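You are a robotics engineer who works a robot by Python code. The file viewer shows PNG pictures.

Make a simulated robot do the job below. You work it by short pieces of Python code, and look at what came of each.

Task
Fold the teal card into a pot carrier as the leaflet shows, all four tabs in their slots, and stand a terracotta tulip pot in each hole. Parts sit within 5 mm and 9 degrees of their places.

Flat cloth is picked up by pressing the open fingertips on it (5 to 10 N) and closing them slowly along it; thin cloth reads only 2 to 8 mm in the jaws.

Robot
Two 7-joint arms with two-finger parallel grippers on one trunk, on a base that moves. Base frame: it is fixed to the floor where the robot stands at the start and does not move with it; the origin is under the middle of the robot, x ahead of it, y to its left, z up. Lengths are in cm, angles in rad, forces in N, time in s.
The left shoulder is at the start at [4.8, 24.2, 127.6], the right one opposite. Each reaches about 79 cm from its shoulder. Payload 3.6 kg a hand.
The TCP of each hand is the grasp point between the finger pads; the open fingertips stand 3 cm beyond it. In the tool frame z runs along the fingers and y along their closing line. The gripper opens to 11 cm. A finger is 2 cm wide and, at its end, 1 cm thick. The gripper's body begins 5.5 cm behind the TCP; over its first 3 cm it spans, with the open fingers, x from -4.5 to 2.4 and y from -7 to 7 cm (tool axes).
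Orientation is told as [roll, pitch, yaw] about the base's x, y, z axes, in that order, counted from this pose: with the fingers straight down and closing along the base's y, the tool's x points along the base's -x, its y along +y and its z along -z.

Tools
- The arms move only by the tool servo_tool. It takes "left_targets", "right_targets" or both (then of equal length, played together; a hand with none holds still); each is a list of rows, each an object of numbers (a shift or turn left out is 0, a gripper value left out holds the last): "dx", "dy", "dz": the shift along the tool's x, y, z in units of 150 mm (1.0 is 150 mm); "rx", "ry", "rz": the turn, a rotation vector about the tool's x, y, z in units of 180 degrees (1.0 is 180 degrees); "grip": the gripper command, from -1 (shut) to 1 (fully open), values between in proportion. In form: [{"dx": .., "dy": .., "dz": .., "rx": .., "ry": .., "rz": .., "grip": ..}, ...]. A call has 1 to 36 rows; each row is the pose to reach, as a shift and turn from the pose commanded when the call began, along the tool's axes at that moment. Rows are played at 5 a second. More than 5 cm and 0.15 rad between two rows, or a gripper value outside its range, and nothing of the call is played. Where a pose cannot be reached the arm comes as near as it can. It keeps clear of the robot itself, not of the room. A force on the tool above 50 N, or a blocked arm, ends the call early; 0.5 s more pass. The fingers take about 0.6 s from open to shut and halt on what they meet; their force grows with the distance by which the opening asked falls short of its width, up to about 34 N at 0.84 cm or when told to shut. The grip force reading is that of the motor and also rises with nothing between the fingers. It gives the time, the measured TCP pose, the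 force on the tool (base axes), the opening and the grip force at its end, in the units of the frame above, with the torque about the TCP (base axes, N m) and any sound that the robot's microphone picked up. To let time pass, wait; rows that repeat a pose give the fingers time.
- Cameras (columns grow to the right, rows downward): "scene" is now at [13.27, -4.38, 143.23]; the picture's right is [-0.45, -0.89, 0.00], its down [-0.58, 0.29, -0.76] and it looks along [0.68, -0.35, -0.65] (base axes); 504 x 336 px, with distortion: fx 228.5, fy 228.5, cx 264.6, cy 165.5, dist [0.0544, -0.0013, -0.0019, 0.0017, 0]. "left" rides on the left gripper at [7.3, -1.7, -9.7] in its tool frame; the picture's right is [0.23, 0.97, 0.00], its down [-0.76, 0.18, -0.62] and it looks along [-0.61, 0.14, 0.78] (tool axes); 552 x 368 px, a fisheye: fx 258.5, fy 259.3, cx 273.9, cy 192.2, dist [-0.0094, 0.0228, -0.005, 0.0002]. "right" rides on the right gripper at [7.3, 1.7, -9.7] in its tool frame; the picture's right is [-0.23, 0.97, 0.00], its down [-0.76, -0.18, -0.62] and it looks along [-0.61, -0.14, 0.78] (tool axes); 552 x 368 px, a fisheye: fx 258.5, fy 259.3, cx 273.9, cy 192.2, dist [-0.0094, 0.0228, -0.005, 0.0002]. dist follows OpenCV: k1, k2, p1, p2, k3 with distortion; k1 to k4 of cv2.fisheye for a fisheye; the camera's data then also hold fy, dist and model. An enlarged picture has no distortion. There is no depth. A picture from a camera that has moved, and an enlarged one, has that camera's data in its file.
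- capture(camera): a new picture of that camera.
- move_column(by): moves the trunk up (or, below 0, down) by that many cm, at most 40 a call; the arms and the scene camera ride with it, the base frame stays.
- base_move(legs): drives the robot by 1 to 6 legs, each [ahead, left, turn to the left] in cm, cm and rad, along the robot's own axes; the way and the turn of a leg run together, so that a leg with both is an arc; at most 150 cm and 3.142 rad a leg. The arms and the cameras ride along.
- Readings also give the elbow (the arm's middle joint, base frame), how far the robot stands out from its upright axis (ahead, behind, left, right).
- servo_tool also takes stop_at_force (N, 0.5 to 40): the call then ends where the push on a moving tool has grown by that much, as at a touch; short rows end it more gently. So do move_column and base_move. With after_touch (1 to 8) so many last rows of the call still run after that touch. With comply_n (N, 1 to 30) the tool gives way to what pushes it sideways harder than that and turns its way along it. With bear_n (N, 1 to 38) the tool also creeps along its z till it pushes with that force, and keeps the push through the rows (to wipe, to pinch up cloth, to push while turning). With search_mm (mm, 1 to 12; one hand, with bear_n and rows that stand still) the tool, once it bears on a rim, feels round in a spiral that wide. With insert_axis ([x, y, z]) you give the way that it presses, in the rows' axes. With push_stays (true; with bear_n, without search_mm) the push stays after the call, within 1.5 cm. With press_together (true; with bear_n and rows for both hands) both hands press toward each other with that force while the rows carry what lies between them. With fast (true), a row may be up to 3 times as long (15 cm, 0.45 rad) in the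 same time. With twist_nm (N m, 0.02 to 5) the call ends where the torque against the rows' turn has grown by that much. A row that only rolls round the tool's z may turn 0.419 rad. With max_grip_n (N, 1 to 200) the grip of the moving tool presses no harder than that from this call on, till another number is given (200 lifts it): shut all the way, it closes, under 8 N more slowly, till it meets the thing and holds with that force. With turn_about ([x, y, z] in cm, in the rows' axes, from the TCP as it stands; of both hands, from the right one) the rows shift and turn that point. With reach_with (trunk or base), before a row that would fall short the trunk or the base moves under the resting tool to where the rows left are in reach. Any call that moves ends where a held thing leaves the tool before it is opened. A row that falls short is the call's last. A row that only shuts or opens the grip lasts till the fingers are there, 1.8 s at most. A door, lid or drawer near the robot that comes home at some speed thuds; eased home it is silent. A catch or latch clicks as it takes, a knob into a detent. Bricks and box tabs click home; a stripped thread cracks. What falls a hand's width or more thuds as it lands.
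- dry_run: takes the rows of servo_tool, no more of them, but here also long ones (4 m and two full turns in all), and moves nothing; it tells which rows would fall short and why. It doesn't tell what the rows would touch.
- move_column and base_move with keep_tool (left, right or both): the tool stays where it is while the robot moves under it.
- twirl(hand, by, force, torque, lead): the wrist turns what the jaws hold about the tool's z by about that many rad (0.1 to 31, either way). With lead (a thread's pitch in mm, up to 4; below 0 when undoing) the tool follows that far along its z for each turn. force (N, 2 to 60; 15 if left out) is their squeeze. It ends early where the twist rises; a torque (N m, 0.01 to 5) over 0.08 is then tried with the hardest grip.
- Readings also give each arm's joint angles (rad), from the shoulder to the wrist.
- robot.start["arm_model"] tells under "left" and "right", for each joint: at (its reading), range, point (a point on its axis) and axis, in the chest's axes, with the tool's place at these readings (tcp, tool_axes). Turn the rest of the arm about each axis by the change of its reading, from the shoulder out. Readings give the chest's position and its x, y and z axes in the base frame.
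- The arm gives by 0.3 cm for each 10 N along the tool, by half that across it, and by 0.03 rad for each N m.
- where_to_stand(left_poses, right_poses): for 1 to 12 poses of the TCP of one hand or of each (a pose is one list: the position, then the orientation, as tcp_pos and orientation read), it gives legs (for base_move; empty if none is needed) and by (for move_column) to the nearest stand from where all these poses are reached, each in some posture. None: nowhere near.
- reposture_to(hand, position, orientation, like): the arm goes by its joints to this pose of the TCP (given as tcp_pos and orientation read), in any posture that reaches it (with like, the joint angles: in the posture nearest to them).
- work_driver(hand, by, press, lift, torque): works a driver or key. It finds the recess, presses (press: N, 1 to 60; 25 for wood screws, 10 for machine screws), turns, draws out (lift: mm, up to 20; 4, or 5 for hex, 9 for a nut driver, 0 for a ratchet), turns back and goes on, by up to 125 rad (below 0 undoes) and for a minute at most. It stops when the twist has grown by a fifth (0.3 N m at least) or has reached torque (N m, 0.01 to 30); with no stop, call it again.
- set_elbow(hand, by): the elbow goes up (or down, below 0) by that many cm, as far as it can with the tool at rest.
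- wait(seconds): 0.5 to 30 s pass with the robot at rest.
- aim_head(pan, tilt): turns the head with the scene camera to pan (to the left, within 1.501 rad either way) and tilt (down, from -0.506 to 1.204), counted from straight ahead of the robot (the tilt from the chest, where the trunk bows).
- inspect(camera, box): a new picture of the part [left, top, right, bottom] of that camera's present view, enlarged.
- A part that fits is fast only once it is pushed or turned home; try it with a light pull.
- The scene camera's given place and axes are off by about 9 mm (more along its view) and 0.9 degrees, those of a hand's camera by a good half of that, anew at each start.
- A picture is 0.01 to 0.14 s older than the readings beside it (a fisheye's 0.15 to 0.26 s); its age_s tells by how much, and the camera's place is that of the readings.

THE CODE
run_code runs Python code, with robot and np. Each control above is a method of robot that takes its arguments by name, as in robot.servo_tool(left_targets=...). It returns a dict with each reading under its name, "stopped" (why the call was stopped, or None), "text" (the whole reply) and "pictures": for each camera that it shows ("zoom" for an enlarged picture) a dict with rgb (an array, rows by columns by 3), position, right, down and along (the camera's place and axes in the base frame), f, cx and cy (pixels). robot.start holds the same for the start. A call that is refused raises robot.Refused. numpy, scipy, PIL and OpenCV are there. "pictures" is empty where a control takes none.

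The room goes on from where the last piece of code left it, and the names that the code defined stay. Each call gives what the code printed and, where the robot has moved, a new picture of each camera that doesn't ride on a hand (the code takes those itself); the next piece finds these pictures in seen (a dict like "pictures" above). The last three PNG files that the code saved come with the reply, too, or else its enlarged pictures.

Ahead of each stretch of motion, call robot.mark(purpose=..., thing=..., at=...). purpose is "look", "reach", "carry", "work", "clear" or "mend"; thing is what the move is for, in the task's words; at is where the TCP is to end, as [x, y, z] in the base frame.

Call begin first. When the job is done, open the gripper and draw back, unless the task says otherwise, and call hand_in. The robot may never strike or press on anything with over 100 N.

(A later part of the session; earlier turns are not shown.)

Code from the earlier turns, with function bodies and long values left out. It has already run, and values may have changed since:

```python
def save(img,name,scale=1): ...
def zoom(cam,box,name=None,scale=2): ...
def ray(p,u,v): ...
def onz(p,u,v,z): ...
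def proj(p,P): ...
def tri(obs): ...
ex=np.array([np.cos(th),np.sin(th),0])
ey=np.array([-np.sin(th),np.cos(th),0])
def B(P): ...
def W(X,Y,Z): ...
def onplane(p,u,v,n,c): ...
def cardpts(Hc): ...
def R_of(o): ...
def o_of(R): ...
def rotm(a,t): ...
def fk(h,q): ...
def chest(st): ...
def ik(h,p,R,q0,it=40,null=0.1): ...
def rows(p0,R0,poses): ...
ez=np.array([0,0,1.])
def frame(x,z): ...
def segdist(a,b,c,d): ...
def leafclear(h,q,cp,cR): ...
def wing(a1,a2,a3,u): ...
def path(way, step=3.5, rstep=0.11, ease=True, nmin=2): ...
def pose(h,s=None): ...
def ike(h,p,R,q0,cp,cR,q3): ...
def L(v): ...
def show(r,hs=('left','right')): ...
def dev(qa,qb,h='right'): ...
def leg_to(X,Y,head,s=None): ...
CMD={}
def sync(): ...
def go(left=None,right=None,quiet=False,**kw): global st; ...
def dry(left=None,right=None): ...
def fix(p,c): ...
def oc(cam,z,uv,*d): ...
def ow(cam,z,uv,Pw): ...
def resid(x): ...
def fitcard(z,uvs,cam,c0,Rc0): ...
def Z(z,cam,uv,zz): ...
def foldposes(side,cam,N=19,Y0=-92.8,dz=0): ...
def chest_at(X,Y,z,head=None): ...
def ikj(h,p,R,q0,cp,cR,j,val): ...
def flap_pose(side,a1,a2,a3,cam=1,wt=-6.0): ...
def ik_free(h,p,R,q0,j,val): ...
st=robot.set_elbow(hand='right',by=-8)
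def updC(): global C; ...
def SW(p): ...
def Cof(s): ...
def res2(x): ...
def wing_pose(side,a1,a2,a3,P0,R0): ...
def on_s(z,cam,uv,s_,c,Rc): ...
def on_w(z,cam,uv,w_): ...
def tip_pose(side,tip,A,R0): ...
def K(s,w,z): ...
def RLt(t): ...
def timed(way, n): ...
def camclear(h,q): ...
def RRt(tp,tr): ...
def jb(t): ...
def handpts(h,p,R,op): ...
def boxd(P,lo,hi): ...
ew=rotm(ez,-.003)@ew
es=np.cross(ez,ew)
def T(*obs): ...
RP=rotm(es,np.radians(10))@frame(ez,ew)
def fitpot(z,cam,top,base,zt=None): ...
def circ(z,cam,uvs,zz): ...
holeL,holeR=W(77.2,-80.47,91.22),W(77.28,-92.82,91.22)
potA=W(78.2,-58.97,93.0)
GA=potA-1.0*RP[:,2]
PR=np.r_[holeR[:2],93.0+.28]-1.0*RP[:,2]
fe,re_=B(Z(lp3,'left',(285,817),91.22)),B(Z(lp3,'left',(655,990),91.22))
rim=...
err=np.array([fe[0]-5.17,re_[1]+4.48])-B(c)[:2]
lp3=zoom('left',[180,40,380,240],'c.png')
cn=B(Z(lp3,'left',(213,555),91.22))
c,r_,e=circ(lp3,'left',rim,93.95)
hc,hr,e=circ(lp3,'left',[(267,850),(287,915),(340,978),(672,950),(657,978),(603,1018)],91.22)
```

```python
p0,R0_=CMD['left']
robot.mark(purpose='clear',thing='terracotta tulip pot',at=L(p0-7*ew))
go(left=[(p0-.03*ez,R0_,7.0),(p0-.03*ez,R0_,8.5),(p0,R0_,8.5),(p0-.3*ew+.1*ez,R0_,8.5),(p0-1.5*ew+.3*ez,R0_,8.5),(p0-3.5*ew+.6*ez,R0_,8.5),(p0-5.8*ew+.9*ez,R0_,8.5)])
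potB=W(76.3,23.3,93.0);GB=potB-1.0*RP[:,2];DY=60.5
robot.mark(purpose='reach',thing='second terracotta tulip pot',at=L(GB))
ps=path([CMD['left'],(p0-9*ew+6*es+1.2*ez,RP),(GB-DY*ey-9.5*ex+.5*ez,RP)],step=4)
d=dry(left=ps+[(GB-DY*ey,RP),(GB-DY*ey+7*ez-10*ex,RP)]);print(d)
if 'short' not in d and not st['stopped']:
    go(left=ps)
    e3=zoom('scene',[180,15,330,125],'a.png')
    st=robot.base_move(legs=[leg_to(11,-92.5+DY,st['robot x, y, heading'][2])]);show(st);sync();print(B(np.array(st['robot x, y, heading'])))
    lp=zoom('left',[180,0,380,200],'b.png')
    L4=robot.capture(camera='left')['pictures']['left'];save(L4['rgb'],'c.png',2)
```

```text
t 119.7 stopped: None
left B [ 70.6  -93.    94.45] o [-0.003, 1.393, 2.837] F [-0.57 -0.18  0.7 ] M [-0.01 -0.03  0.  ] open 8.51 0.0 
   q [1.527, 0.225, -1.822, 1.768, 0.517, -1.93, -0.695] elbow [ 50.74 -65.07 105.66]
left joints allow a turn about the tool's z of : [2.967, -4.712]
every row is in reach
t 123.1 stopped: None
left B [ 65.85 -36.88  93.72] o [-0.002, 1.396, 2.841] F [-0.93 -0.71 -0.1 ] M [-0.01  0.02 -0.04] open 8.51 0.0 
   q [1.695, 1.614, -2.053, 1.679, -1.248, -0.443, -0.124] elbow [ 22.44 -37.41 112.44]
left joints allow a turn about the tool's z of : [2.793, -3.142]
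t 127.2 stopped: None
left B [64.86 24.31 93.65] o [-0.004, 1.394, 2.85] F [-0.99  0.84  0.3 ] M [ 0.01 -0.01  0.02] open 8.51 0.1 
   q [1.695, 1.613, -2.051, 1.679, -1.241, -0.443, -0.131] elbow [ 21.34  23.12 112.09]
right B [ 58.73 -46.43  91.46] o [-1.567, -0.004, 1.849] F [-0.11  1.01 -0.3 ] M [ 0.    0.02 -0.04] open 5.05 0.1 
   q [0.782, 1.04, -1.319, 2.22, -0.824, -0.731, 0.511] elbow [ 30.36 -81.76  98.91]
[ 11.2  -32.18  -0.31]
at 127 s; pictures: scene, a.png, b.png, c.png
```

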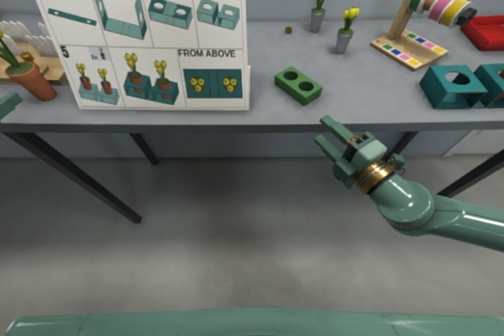

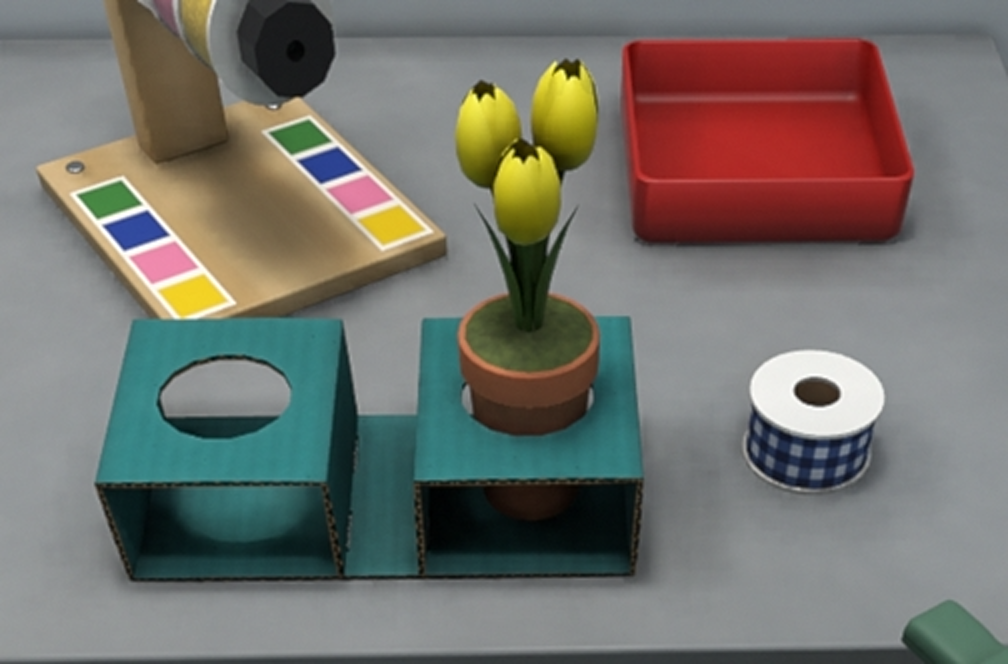

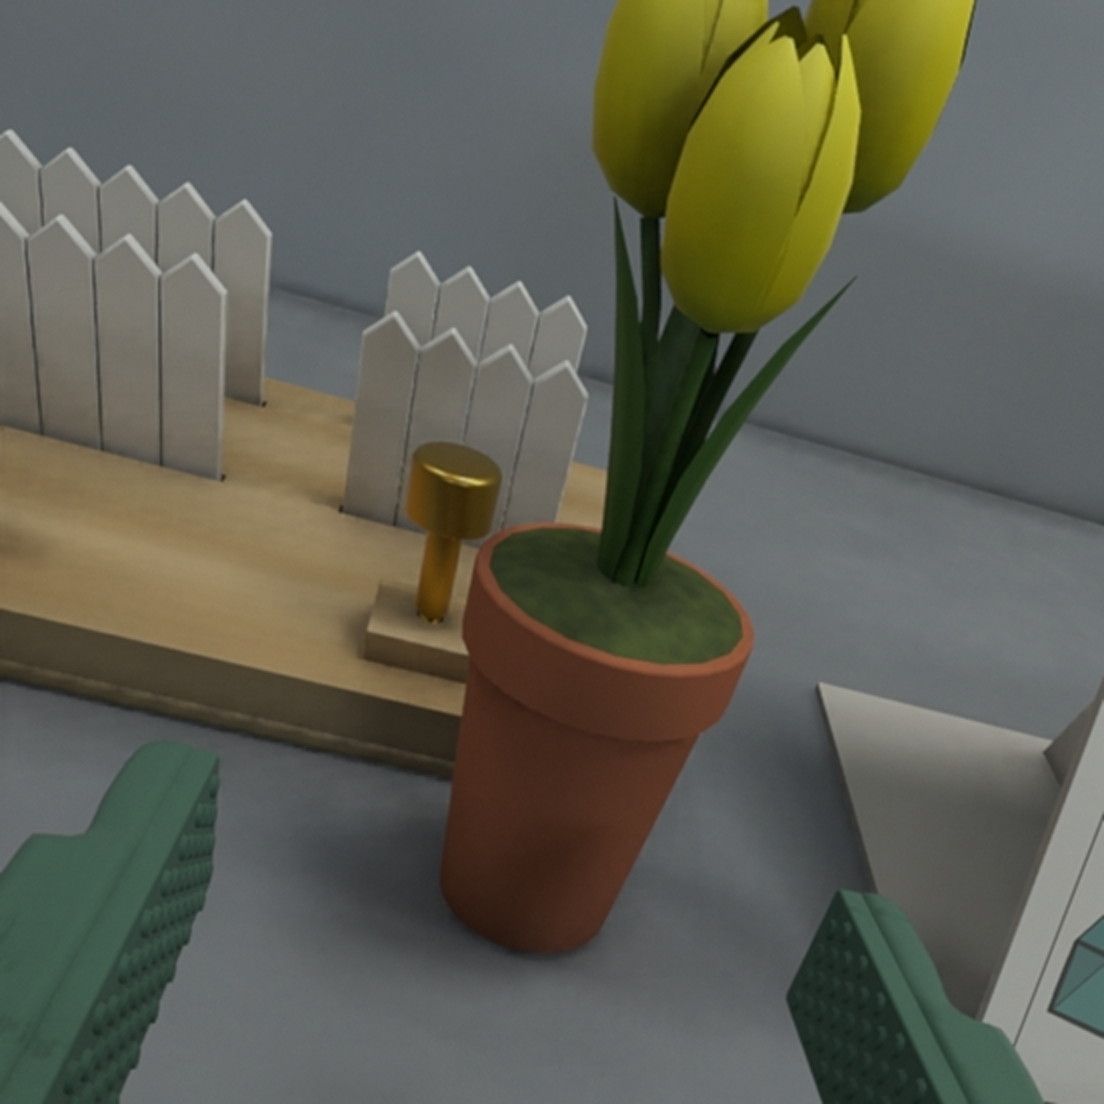

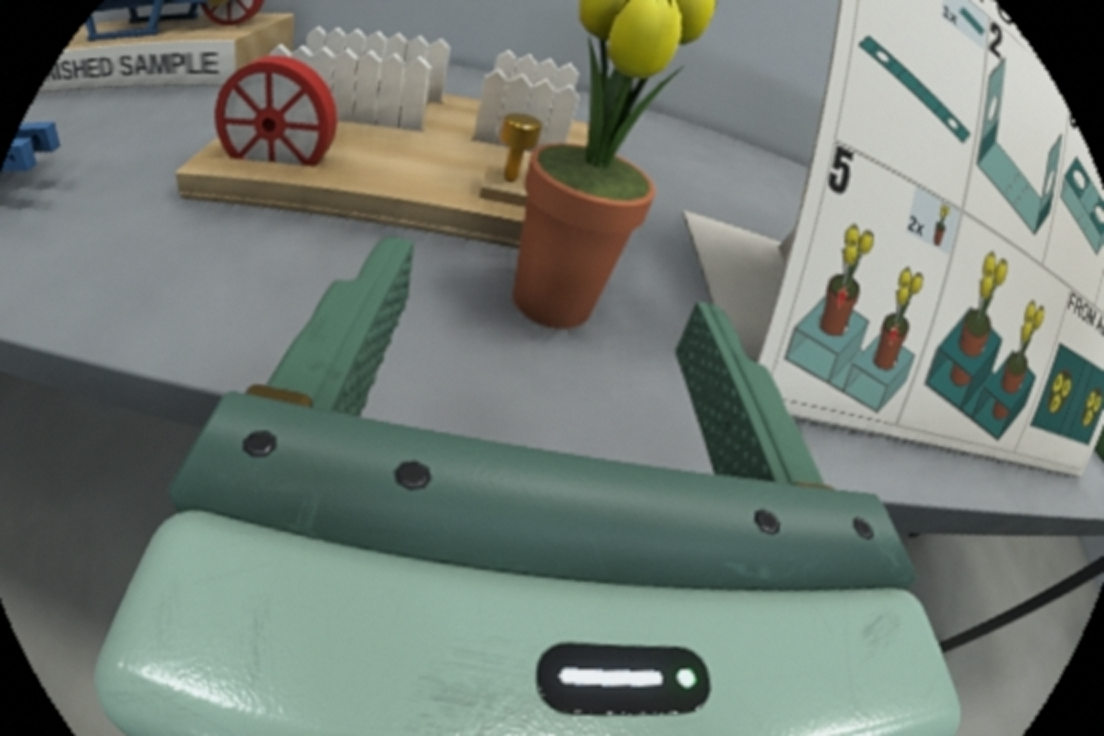

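```python
holeL,hr,e=circ(e3,'scene',[(156,402),(228,355),(292,396),(222,437),(178,370),(274,367),(272,424),(172,426)],91.22);print('left hole',B(holeL),hr,e)
v,e=fitpot(lp,'left',[(474,565),(490,538),(535,523),(580,524),(690,562),(735,598),(753,638),(738,665),(695,677),(640,673),(570,653),(510,618)],[(441,885),(465,922),(505,945),(550,952),(590,938)]);print(B(v[:3]),v[3:],e)
print('pin',B(Z(lp,'left',(432,618),89)),'leaflet edge',B(Z(lp,'left',(818,684),86.2)))
potB=np.r_[v[:2],93.0];GB=potB-1.0*RP[:,2]
ps=path([CMD['left']+(8.5,),(GB-5*ew,RP,8),(GB,RP,7.5)],step=1.8)
d=dry(left=ps);print(d)
if e<.12 and 'short' not in d and B(potB)[1]>22.5:
    robot.mark(purpose='reach',thing='second terracotta tulip pot',at=L(GB))
    go(left=ps);go(left=[(GB,RP,0)],max_grip_n=16);stB=st
    lp2=zoom('left',[180,40,380,240],'b.png')
    if 5<st['left_opening']<6:
        PL=np.r_[holeL[:2],93.28]-1.0*RP[:,2]
        robot.mark(purpose='carry',thing='second terracotta tulip pot',at=L(PL))
        ps=path([(GB,RP),(GB+3*ez-2*ex,RP),(GB+5.5*ez-11*ex-1*ey,RP),(W(62,14,99.5),RP),(W(62,-9,100),RP)],step=3)
        d=dry(left=ps);print(d)
        if 'short' not in d: go(left=ps)
        lp3=zoom('left',[180,40,380,240],'c.png')
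```

```text
left hole [ 77.23 -80.45  91.22] 2.679247619718668 0.11233244705699619
[76.16 23.09 93.52] [2.77 2.03] 0.06263691396245186
pin [82.45 26.51 89.  ] leaflet edge [89.9  13.65 86.2 ]
every row is in reach
t 128.7 stopped: None
left B [75.16 23.05 93.29] o [0.003, 1.396, 2.846] F [-0.43  0.39  0.2 ] M [-0.02  0.02 -0.04] open 7.52 0.1 
   q [1.635, 1.283, -1.99, 1.332, -1.262, -0.417, 0.017] elbow [ 31.28  20.98 110.9 ]
left joints allow a turn about the tool's z of : [3.142, -3.142]
t 130.4 stopped: None
left B [75.14 23.1  93.34] o [-0.005, 1.397, 2.843] F [ 0.21 -0.35  2.1 ] M [-0.01  0.04  0.01] open 5.48 16.2 
   q [1.634, 1.285, -1.984, 1.337, -1.234, -0.417, -0.014] elbow [ 31.28  20.98 110.9 ]
left_mean force : [-0.22, -0.08, 0.54]
right_mean force : [-0.08, -0.02, -0.26]
left joints allow a turn about the tool's z of : [3.142, -3.142]
every row is in reach
t 133.8 stopped: None
left B [ 61.94  -9.01 100.06] o [-0.001, 1.394, 2.846] F [ 0.42  0.66 -1.8 ] M [ 0.01  0.03 -0.01] open 5.48 17.0 
   q [1.539, 1.096, -1.777, 2.471, 0.279, -1.688, -0.918] elbow [ 36.57  18.23 109.34]
left joints allow a turn about the tool's z of : [2.618, -5.76]
at 134 s; pictures: scene, b.png, c.png
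```

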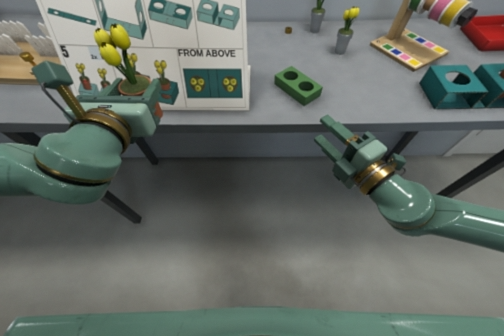

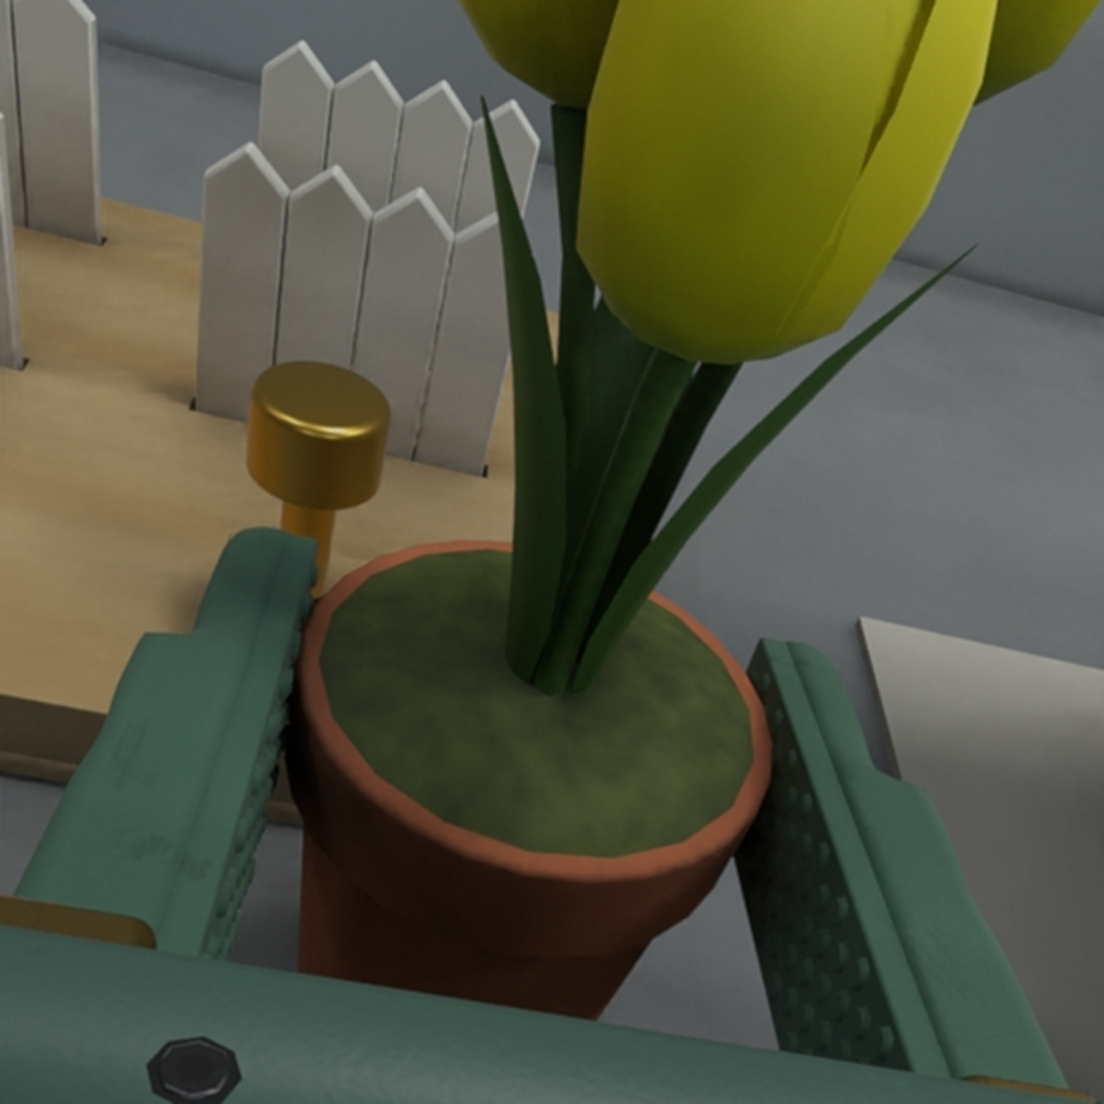

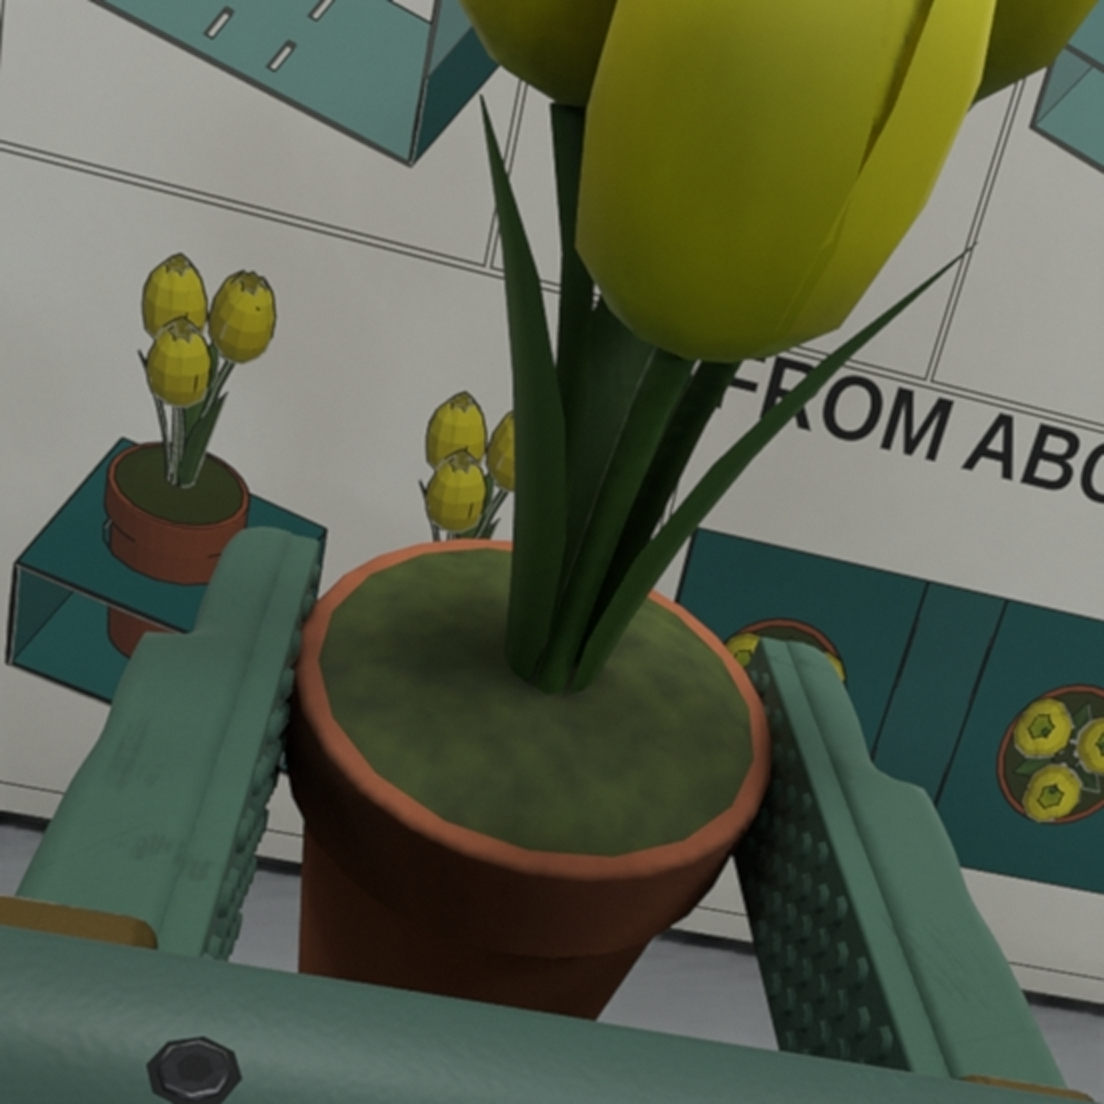

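```python
robot.mark(purpose='carry',thing='second terracotta tulip pot',at=L(PL))
st=robot.base_move(legs=[leg_to(11,-86,st['robot x, y, heading'][2])]);show(st);sync();print(B(np.array(st['robot x, y, heading'])))
e3=zoom('scene',[205,15,355,125],'a.png')
lp3=zoom('left',[180,40,380,240],'c.png')
```

```text
t 137.3 stopped: None
left B [ 61.71 -61.69 100.19] o [-0.004, 1.394, 2.835] F [-0.15  0.16 -0.6 ] M [ 0.    0.05 -0.01] open 5.48 15.7 
   q [1.539, 1.1, -1.777, 2.473, 0.276, -1.686, -0.918] elbow [ 36.3  -34.06 109.33]
right B [ 58.03 -98.97  91.48] o [-1.568, -0.003, 1.841] F [-0.36 -0.53  0.3 ] M [0.04 0.02 0.05] open 5.05 0.1 
   q [0.784, 1.04, -1.319, 2.224, -0.82, -0.731, 0.51] elbow [  29.37 -134.18   98.77]
[ 10.43 -84.13  -0.31]
at 137 s; pictures: scene, a.png, c.png
```

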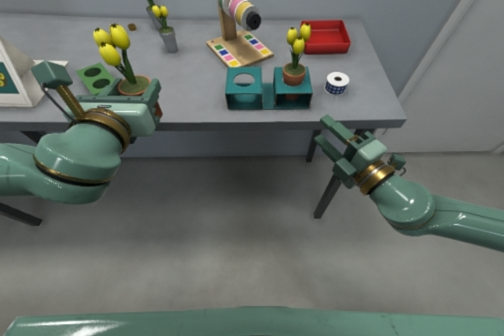

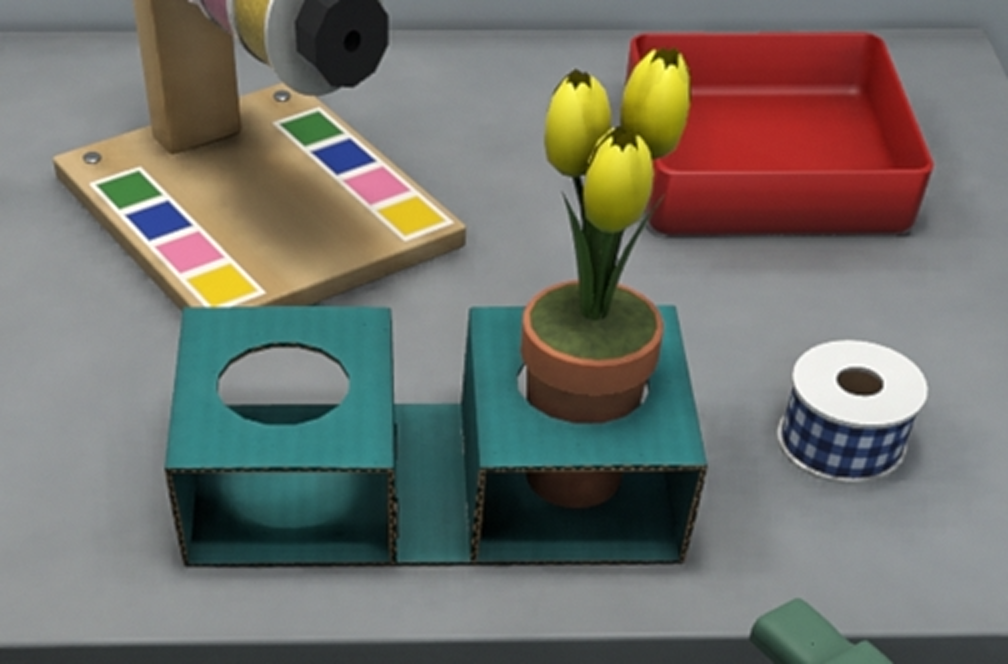

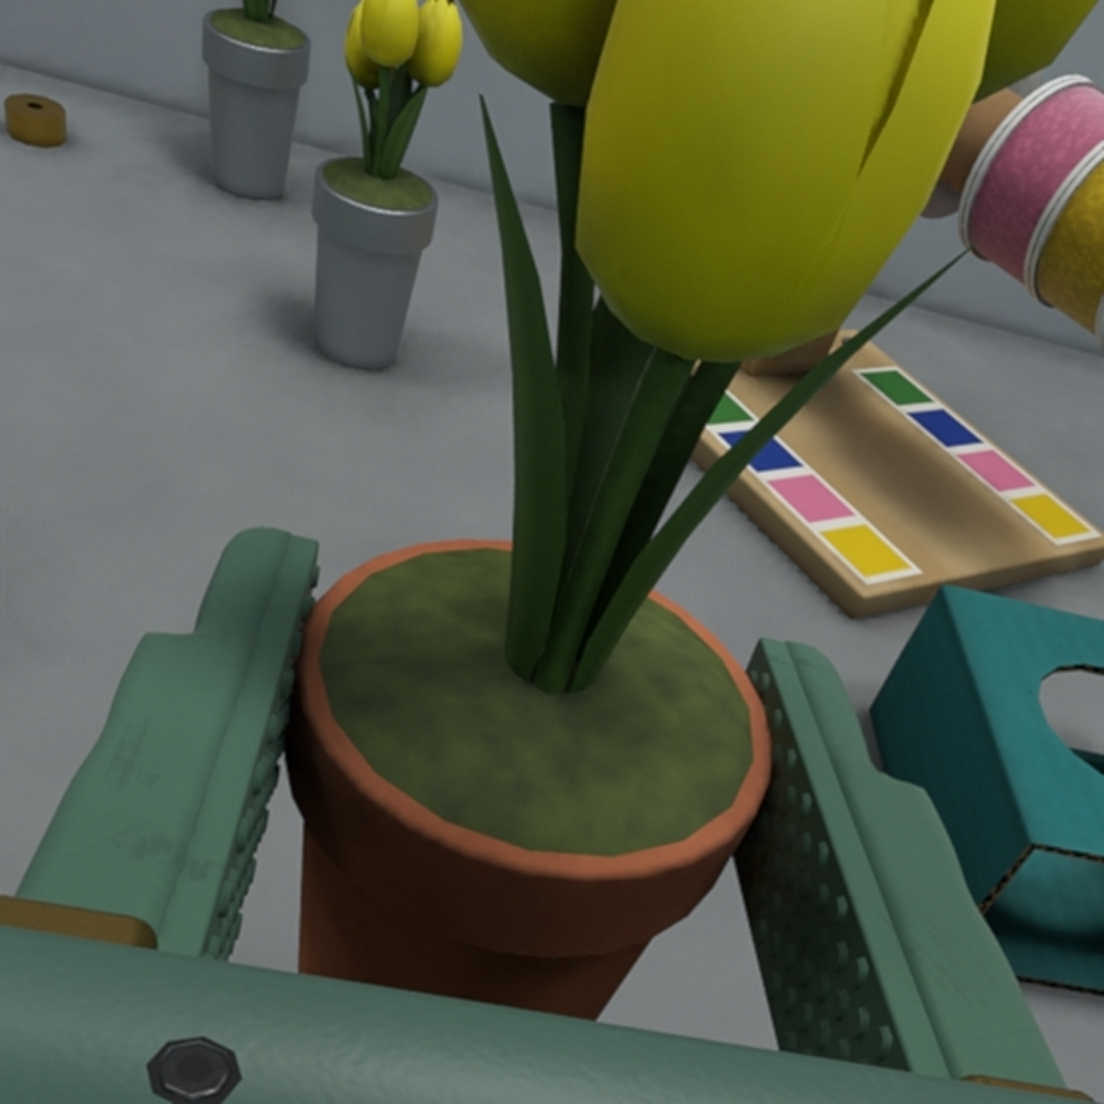

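```python
cs=[Z(e3,'scene',uv,91.22) for uv in [(182,309),(391,308),(394,467),(166,468)]]
hc,hr,e=circ(e3,'scene',[(216,385),(284,343),(351,383),(284,424),(237,356),(331,356),(333,411),(235,412)],91.22)
print(B(np.mean(cs,0)),B(hc),hr,e)
holeL=(np.mean(cs,0)+hc)/2
PL=np.r_[holeL[:2],93.28]-1.0*RP[:,2]
ps=path([CMD['left'],(PL+6.7*ez-3*ew+3*es,RP),(PL+5.7*ez,RP)],step=2.8)
d=dry(left=ps+[(PL,RP)]);print(d)
if 'short' not in d:
    go(left=ps)
    off=PL-pose('left')[0];off[2]=0;print(B(off))
    PL2=PL+.5*off
    go(left=[(PL2+dz*ez,RP) for dz in (5.4,5,4.5,4,3.5,3,2.5,2,1.5,1,.6,.3,.1,-.05,-.2,-.35)],stop_at_force=3)
R4=zoom('right',[150,0,400,200],'a.png')
lp3=zoom('left',[180,40,380,240],'c.png')
```

```text
[ 77.13 -80.44  91.22] [ 77.21 -80.44  91.22] 2.677819982025768 0.09631945606805159
every row is in reach
t 139.6 stopped: None
left B [ 76.09 -80.4   98.98] o [-0.008, 1.394, 2.838] F [-0.25  0.13 -2.2 ] M [-0.02  0.04 -0.02] open 5.48 16.1 
   q [1.574, 0.344, -1.689, 1.698, 0.442, -1.649, -0.949] elbow [ 49.46 -52.98 107.63]
left joints allow a turn about the tool's z of : [2.793, -4.363]
[ 0.09 -0.04  0.  ]
t 143.0 stopped: stopped in row 15 (left hand): the force on the tool changed by as much as was asked; the commanded pose now lies on the row's line, as far along as the tool got
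left B [ 76.16 -80.44  93.68] o [-0.009, 1.394, 2.836] F [ 0.37 -0.51 -1.6 ] M [-0.02 -0.01 -0.01] open 5.48 16.1 
   q [1.485, 0.314, -1.742, 1.607, 0.318, -1.595, -0.89] elbow [ 48.76 -53.84 104.58]
left joints allow a turn about the tool's z of : [2.793, -4.363]
stopped in row 15 (left hand) : the force on the tool changed by as much as was asked; the commanded pose now lies on the row's line, as far along as the tool got
at 143 s; pictures: scene, a.png, c.png
```

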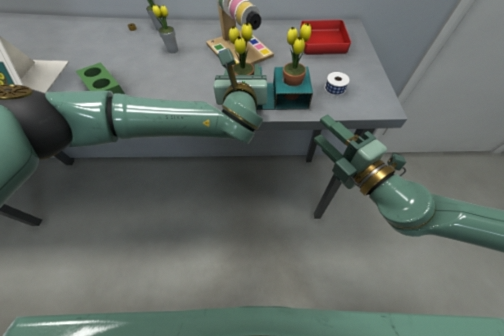

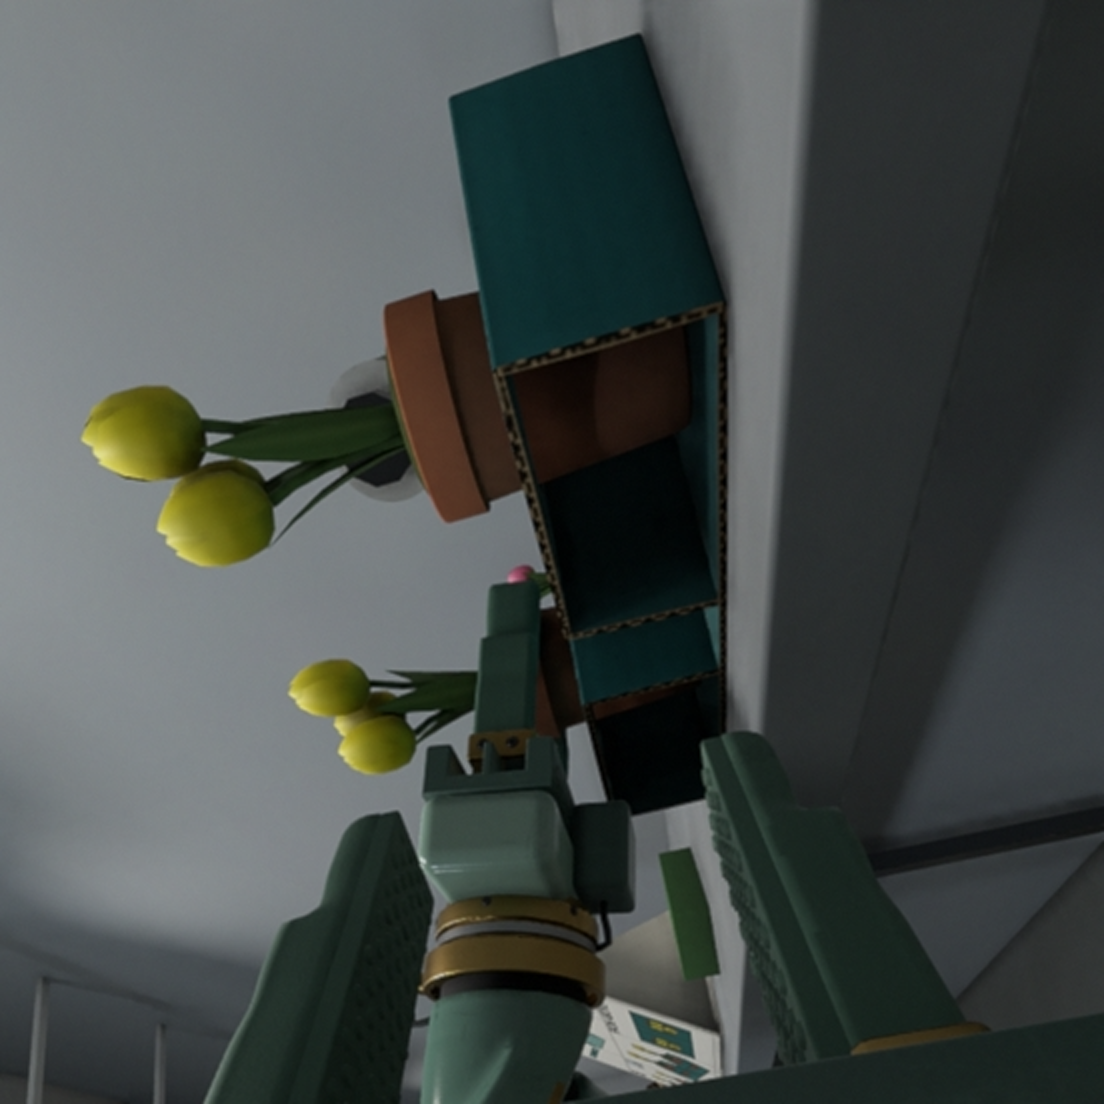

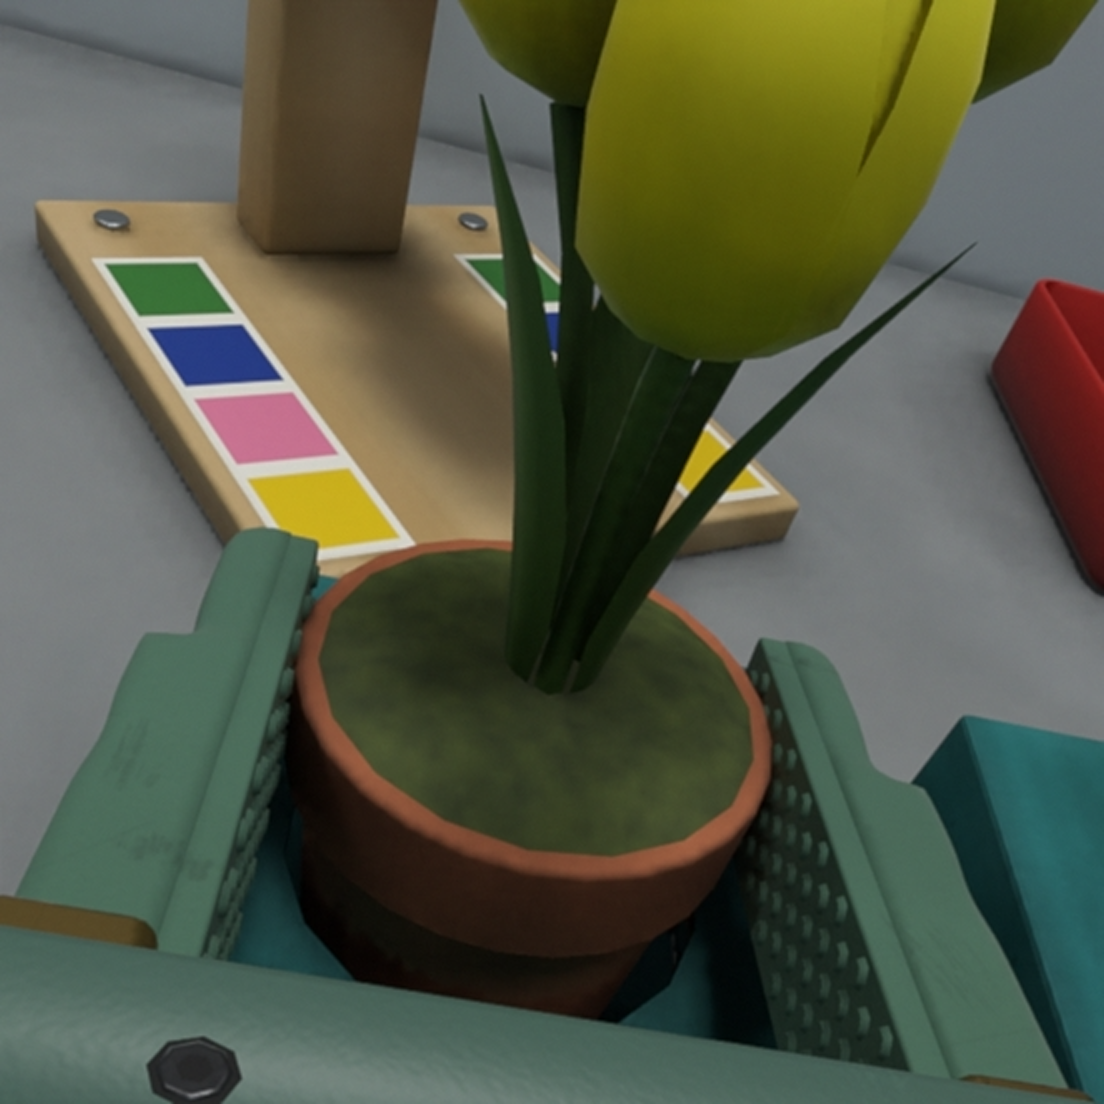

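```python
p0,R0_=CMD['left'];p0=p0-.1*es
robot.mark(purpose='clear',thing='second terracotta tulip pot',at=L(p0-15*ew+19*es+3*ez))
go(left=[(p0-.08*ez,R0_,None),(p0-.1*ez,R0_,7.0),(p0-.1*ez,R0_,8.5),(p0-.05*ez,R0_,8.5),(p0-.3*ew+.1*ez,R0_,8.5),(p0-1.5*ew+.3*ez,R0_,8.5),(p0-3.5*ew+.6*ez,R0_,8.5),(p0-6*ew+.9*ez,R0_,8.5)])
pl_,pr_=CMD['left'],CMD['right']
psl=timed([(0,)+pl_+(8.5,),(3,p0-11*ew+4*es+2*ez,R0_,11),(9,p0-15*ew+19*es+3*ez,R0_,11)],9)
psr=timed([(0,)+pr_+(5,),(3,pr_[0]-1.5*ew-4*es,pr_[1],8),(9,pr_[0]-3*ew-15*es,pr_[1],11)],9)
d=dry(left=psl,right=psr);print(d)
if 'short' not in d and not st['stopped']: go(left=psl,right=psr)
e3=zoom('scene',[205,15,335,120],'a.png')
e4=zoom('scene',[250,70,290,114],'b.png')
L4=robot.capture(camera='left')['pictures']['left'];u=proj(fix(L4,'left'),W(77,-86.6,90))[0];print(u)
lz=zoom('left',[max(0,u[0]-70),max(0,u[1]-70),min(552,u[0]+70),min(368,u[1]+70)],'c.png')
```

```text
t 145.3 stopped: None
left B [ 70.12 -80.36  94.56] o [-0.009, 1.394, 2.834] F [ 1.19 -0.78 -0.5 ] M [-0.03 -0.01 -0.02] open 8.5 0.1 
   q [1.401, 0.37, -1.676, 1.855, 0.365, -1.848, -0.869] elbow [ 47.98 -52.17 102.68]
left joints allow a turn about the tool's z of : [2.967, -4.363]
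max step 3.05 0.0
max step 2.11 0.0
every row is in reach
t 147.5 stopped: None
left B [ 61.16 -61.62  96.45] o [-0.006, 1.401, 2.831] F [ 0.09 -0.29  0.5 ] M [ 0.01 -0.01 -0.02] open 10.99 0.1 
   q [1.435, 1.079, -1.817, 2.428, 0.136, -1.691, -0.862] elbow [ 36.14 -34.52 107.27]
right B [  55.15 -114.23   91.35] o [-1.561, -0.006, 1.844] F [-0.85  0.05  0.5 ] M [ 0.01 -0.04 -0.02] open 11.03 0.1 
   q [0.623, 1.489, -1.241, 2.152, -1.548, -0.735, 1.421] elbow [  21.76 -139.67  109.  ]
left joints allow a turn about the tool's z of : [2.618, -5.76]
right joints allow a turn about the tool's z of : [1.571, -4.363]
[440.05 162.76]
at 147 s; pictures: scene, a.png, b.png, c.png
```

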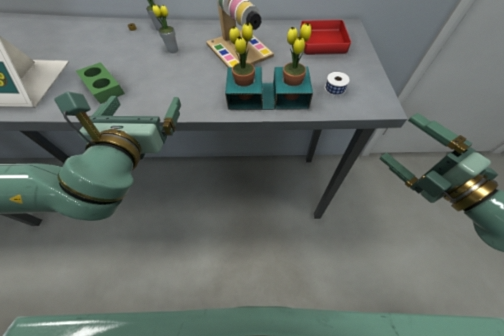

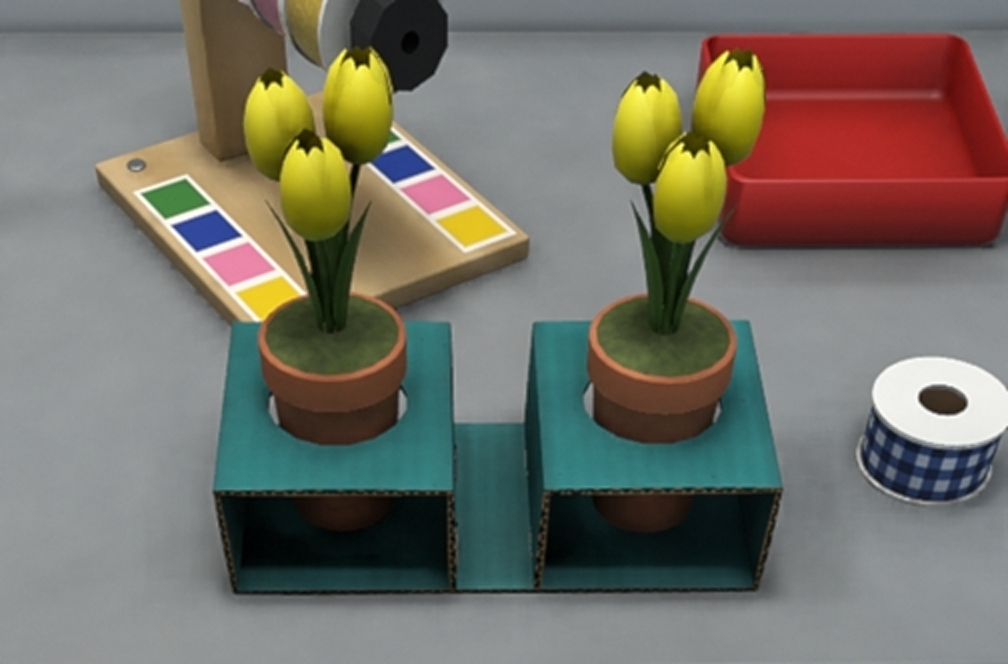

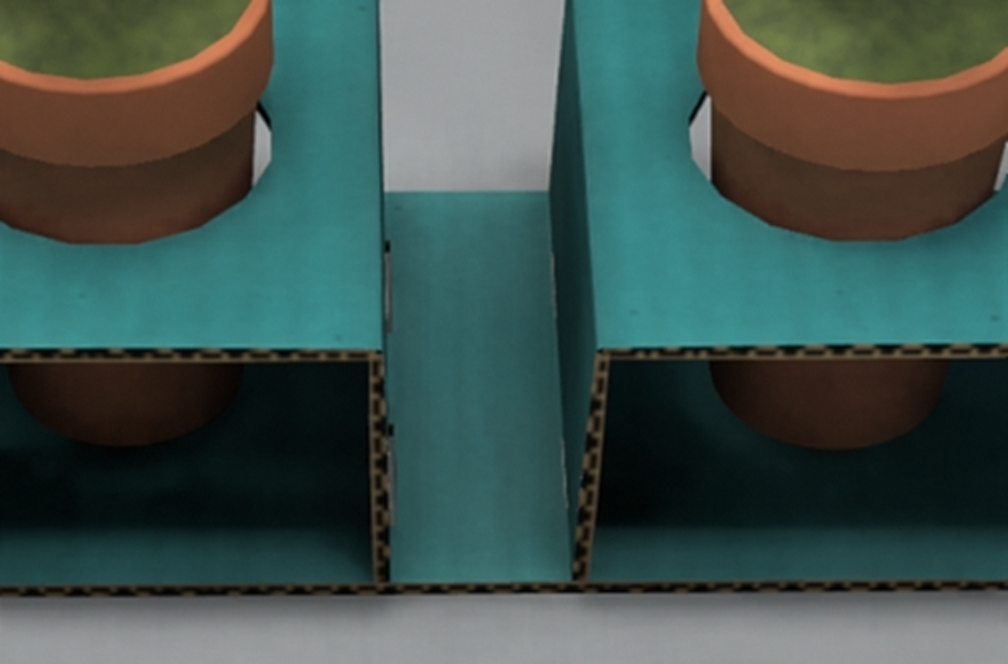

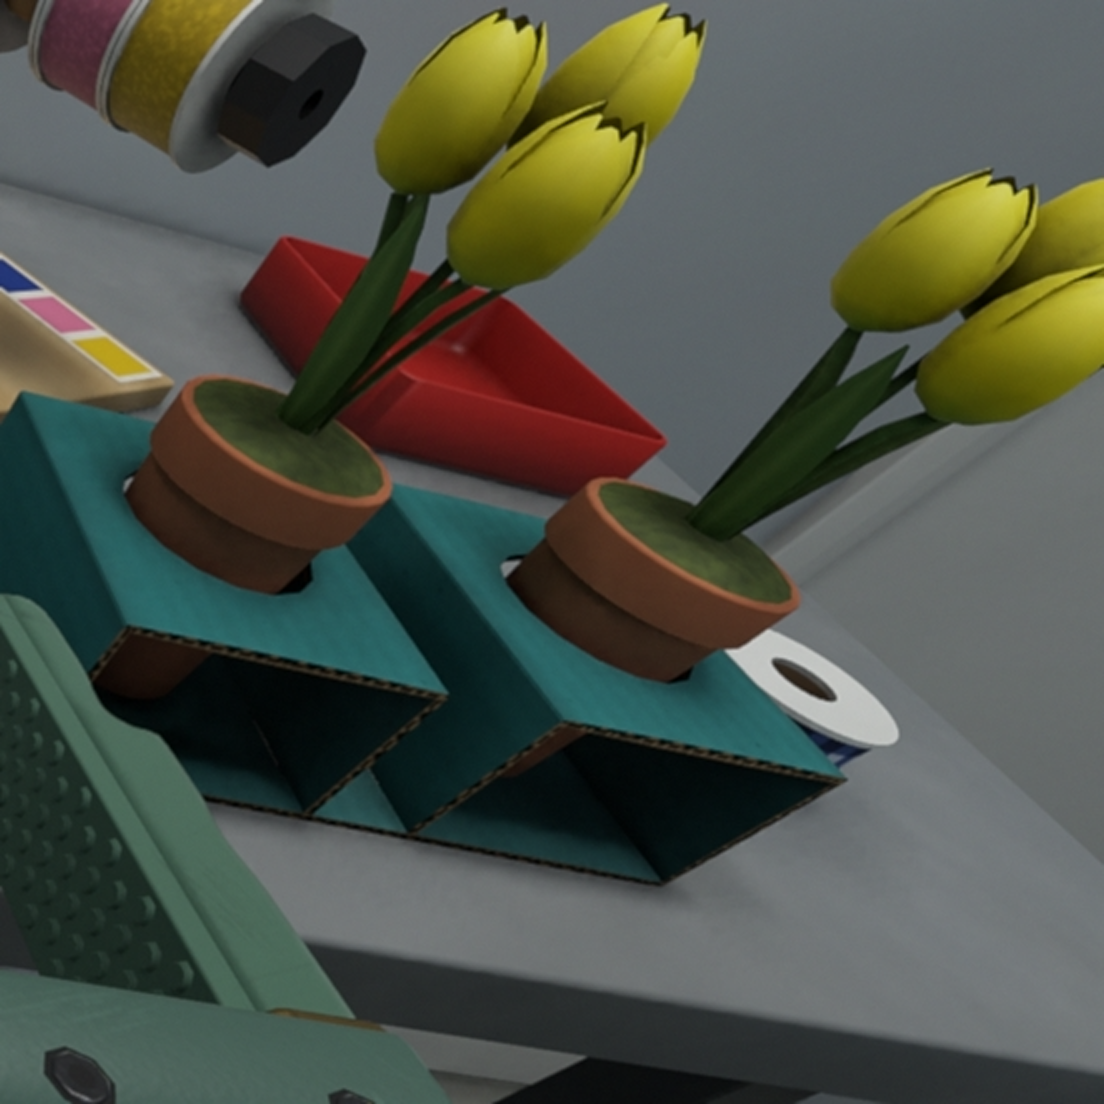

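```python
bl,br=Z(e3,'scene',(236,591),86.2),Z(e3,'scene',(757,587),86.2);print('base front',B(bl),B(br))
e_s=(bl-br)/np.linalg.norm(bl-br);e_w=np.cross(e_s,ez);mid=(bl+br)/2
def fr(uv):
    o,d=ray(fix(e3,'scene'),uv[0]/2-.25,uv[1]/2-.25);p=o+d*((mid-o)@e_w)/(d@e_w)-mid;return np.array([p@e_s,p[2]])
for n,uv in dict(L_top_out=(217,494),L_top_in=(451,493),L_foot=(453,587),R_foot=(537,586),R_top_in=(546,492),R_top_out=(779,490)).items(): print(n,fr(uv))
for n,uvs in (('L',[(258,338),(407,335),(332,380),(280,305),(385,304),(282,369),(385,366)]),('R',[(588,336),(737,340),(664,381),(610,305),(712,306),(612,368),(716,369)])):
    c,r_,e=circ(e3,'scene',uvs,93.93);print(n,'s',round((c-mid)@e_s,2),'w',round((c-mid)@e_w-5.17,2),round(r_,2))
```

```text
base front [ 72.03 -76.23  86.2 ] [ 72.16 -97.2   86.2 ]
L_top_out [10.61  4.84]
L_top_in [1.87 4.82]
L_foot [1.79 0.12]
R_foot [-1.58  0.14]
R_top_in [-1.69  4.83]
R_top_out [-10.48   4.86]
L s 6.27 w 0.31 2.77
R s -6.22 w 0.14 2.77
at 147 s; pictures: none, as the robot has not moved
```

Request:
hand_in()

```text
Handed in.
```

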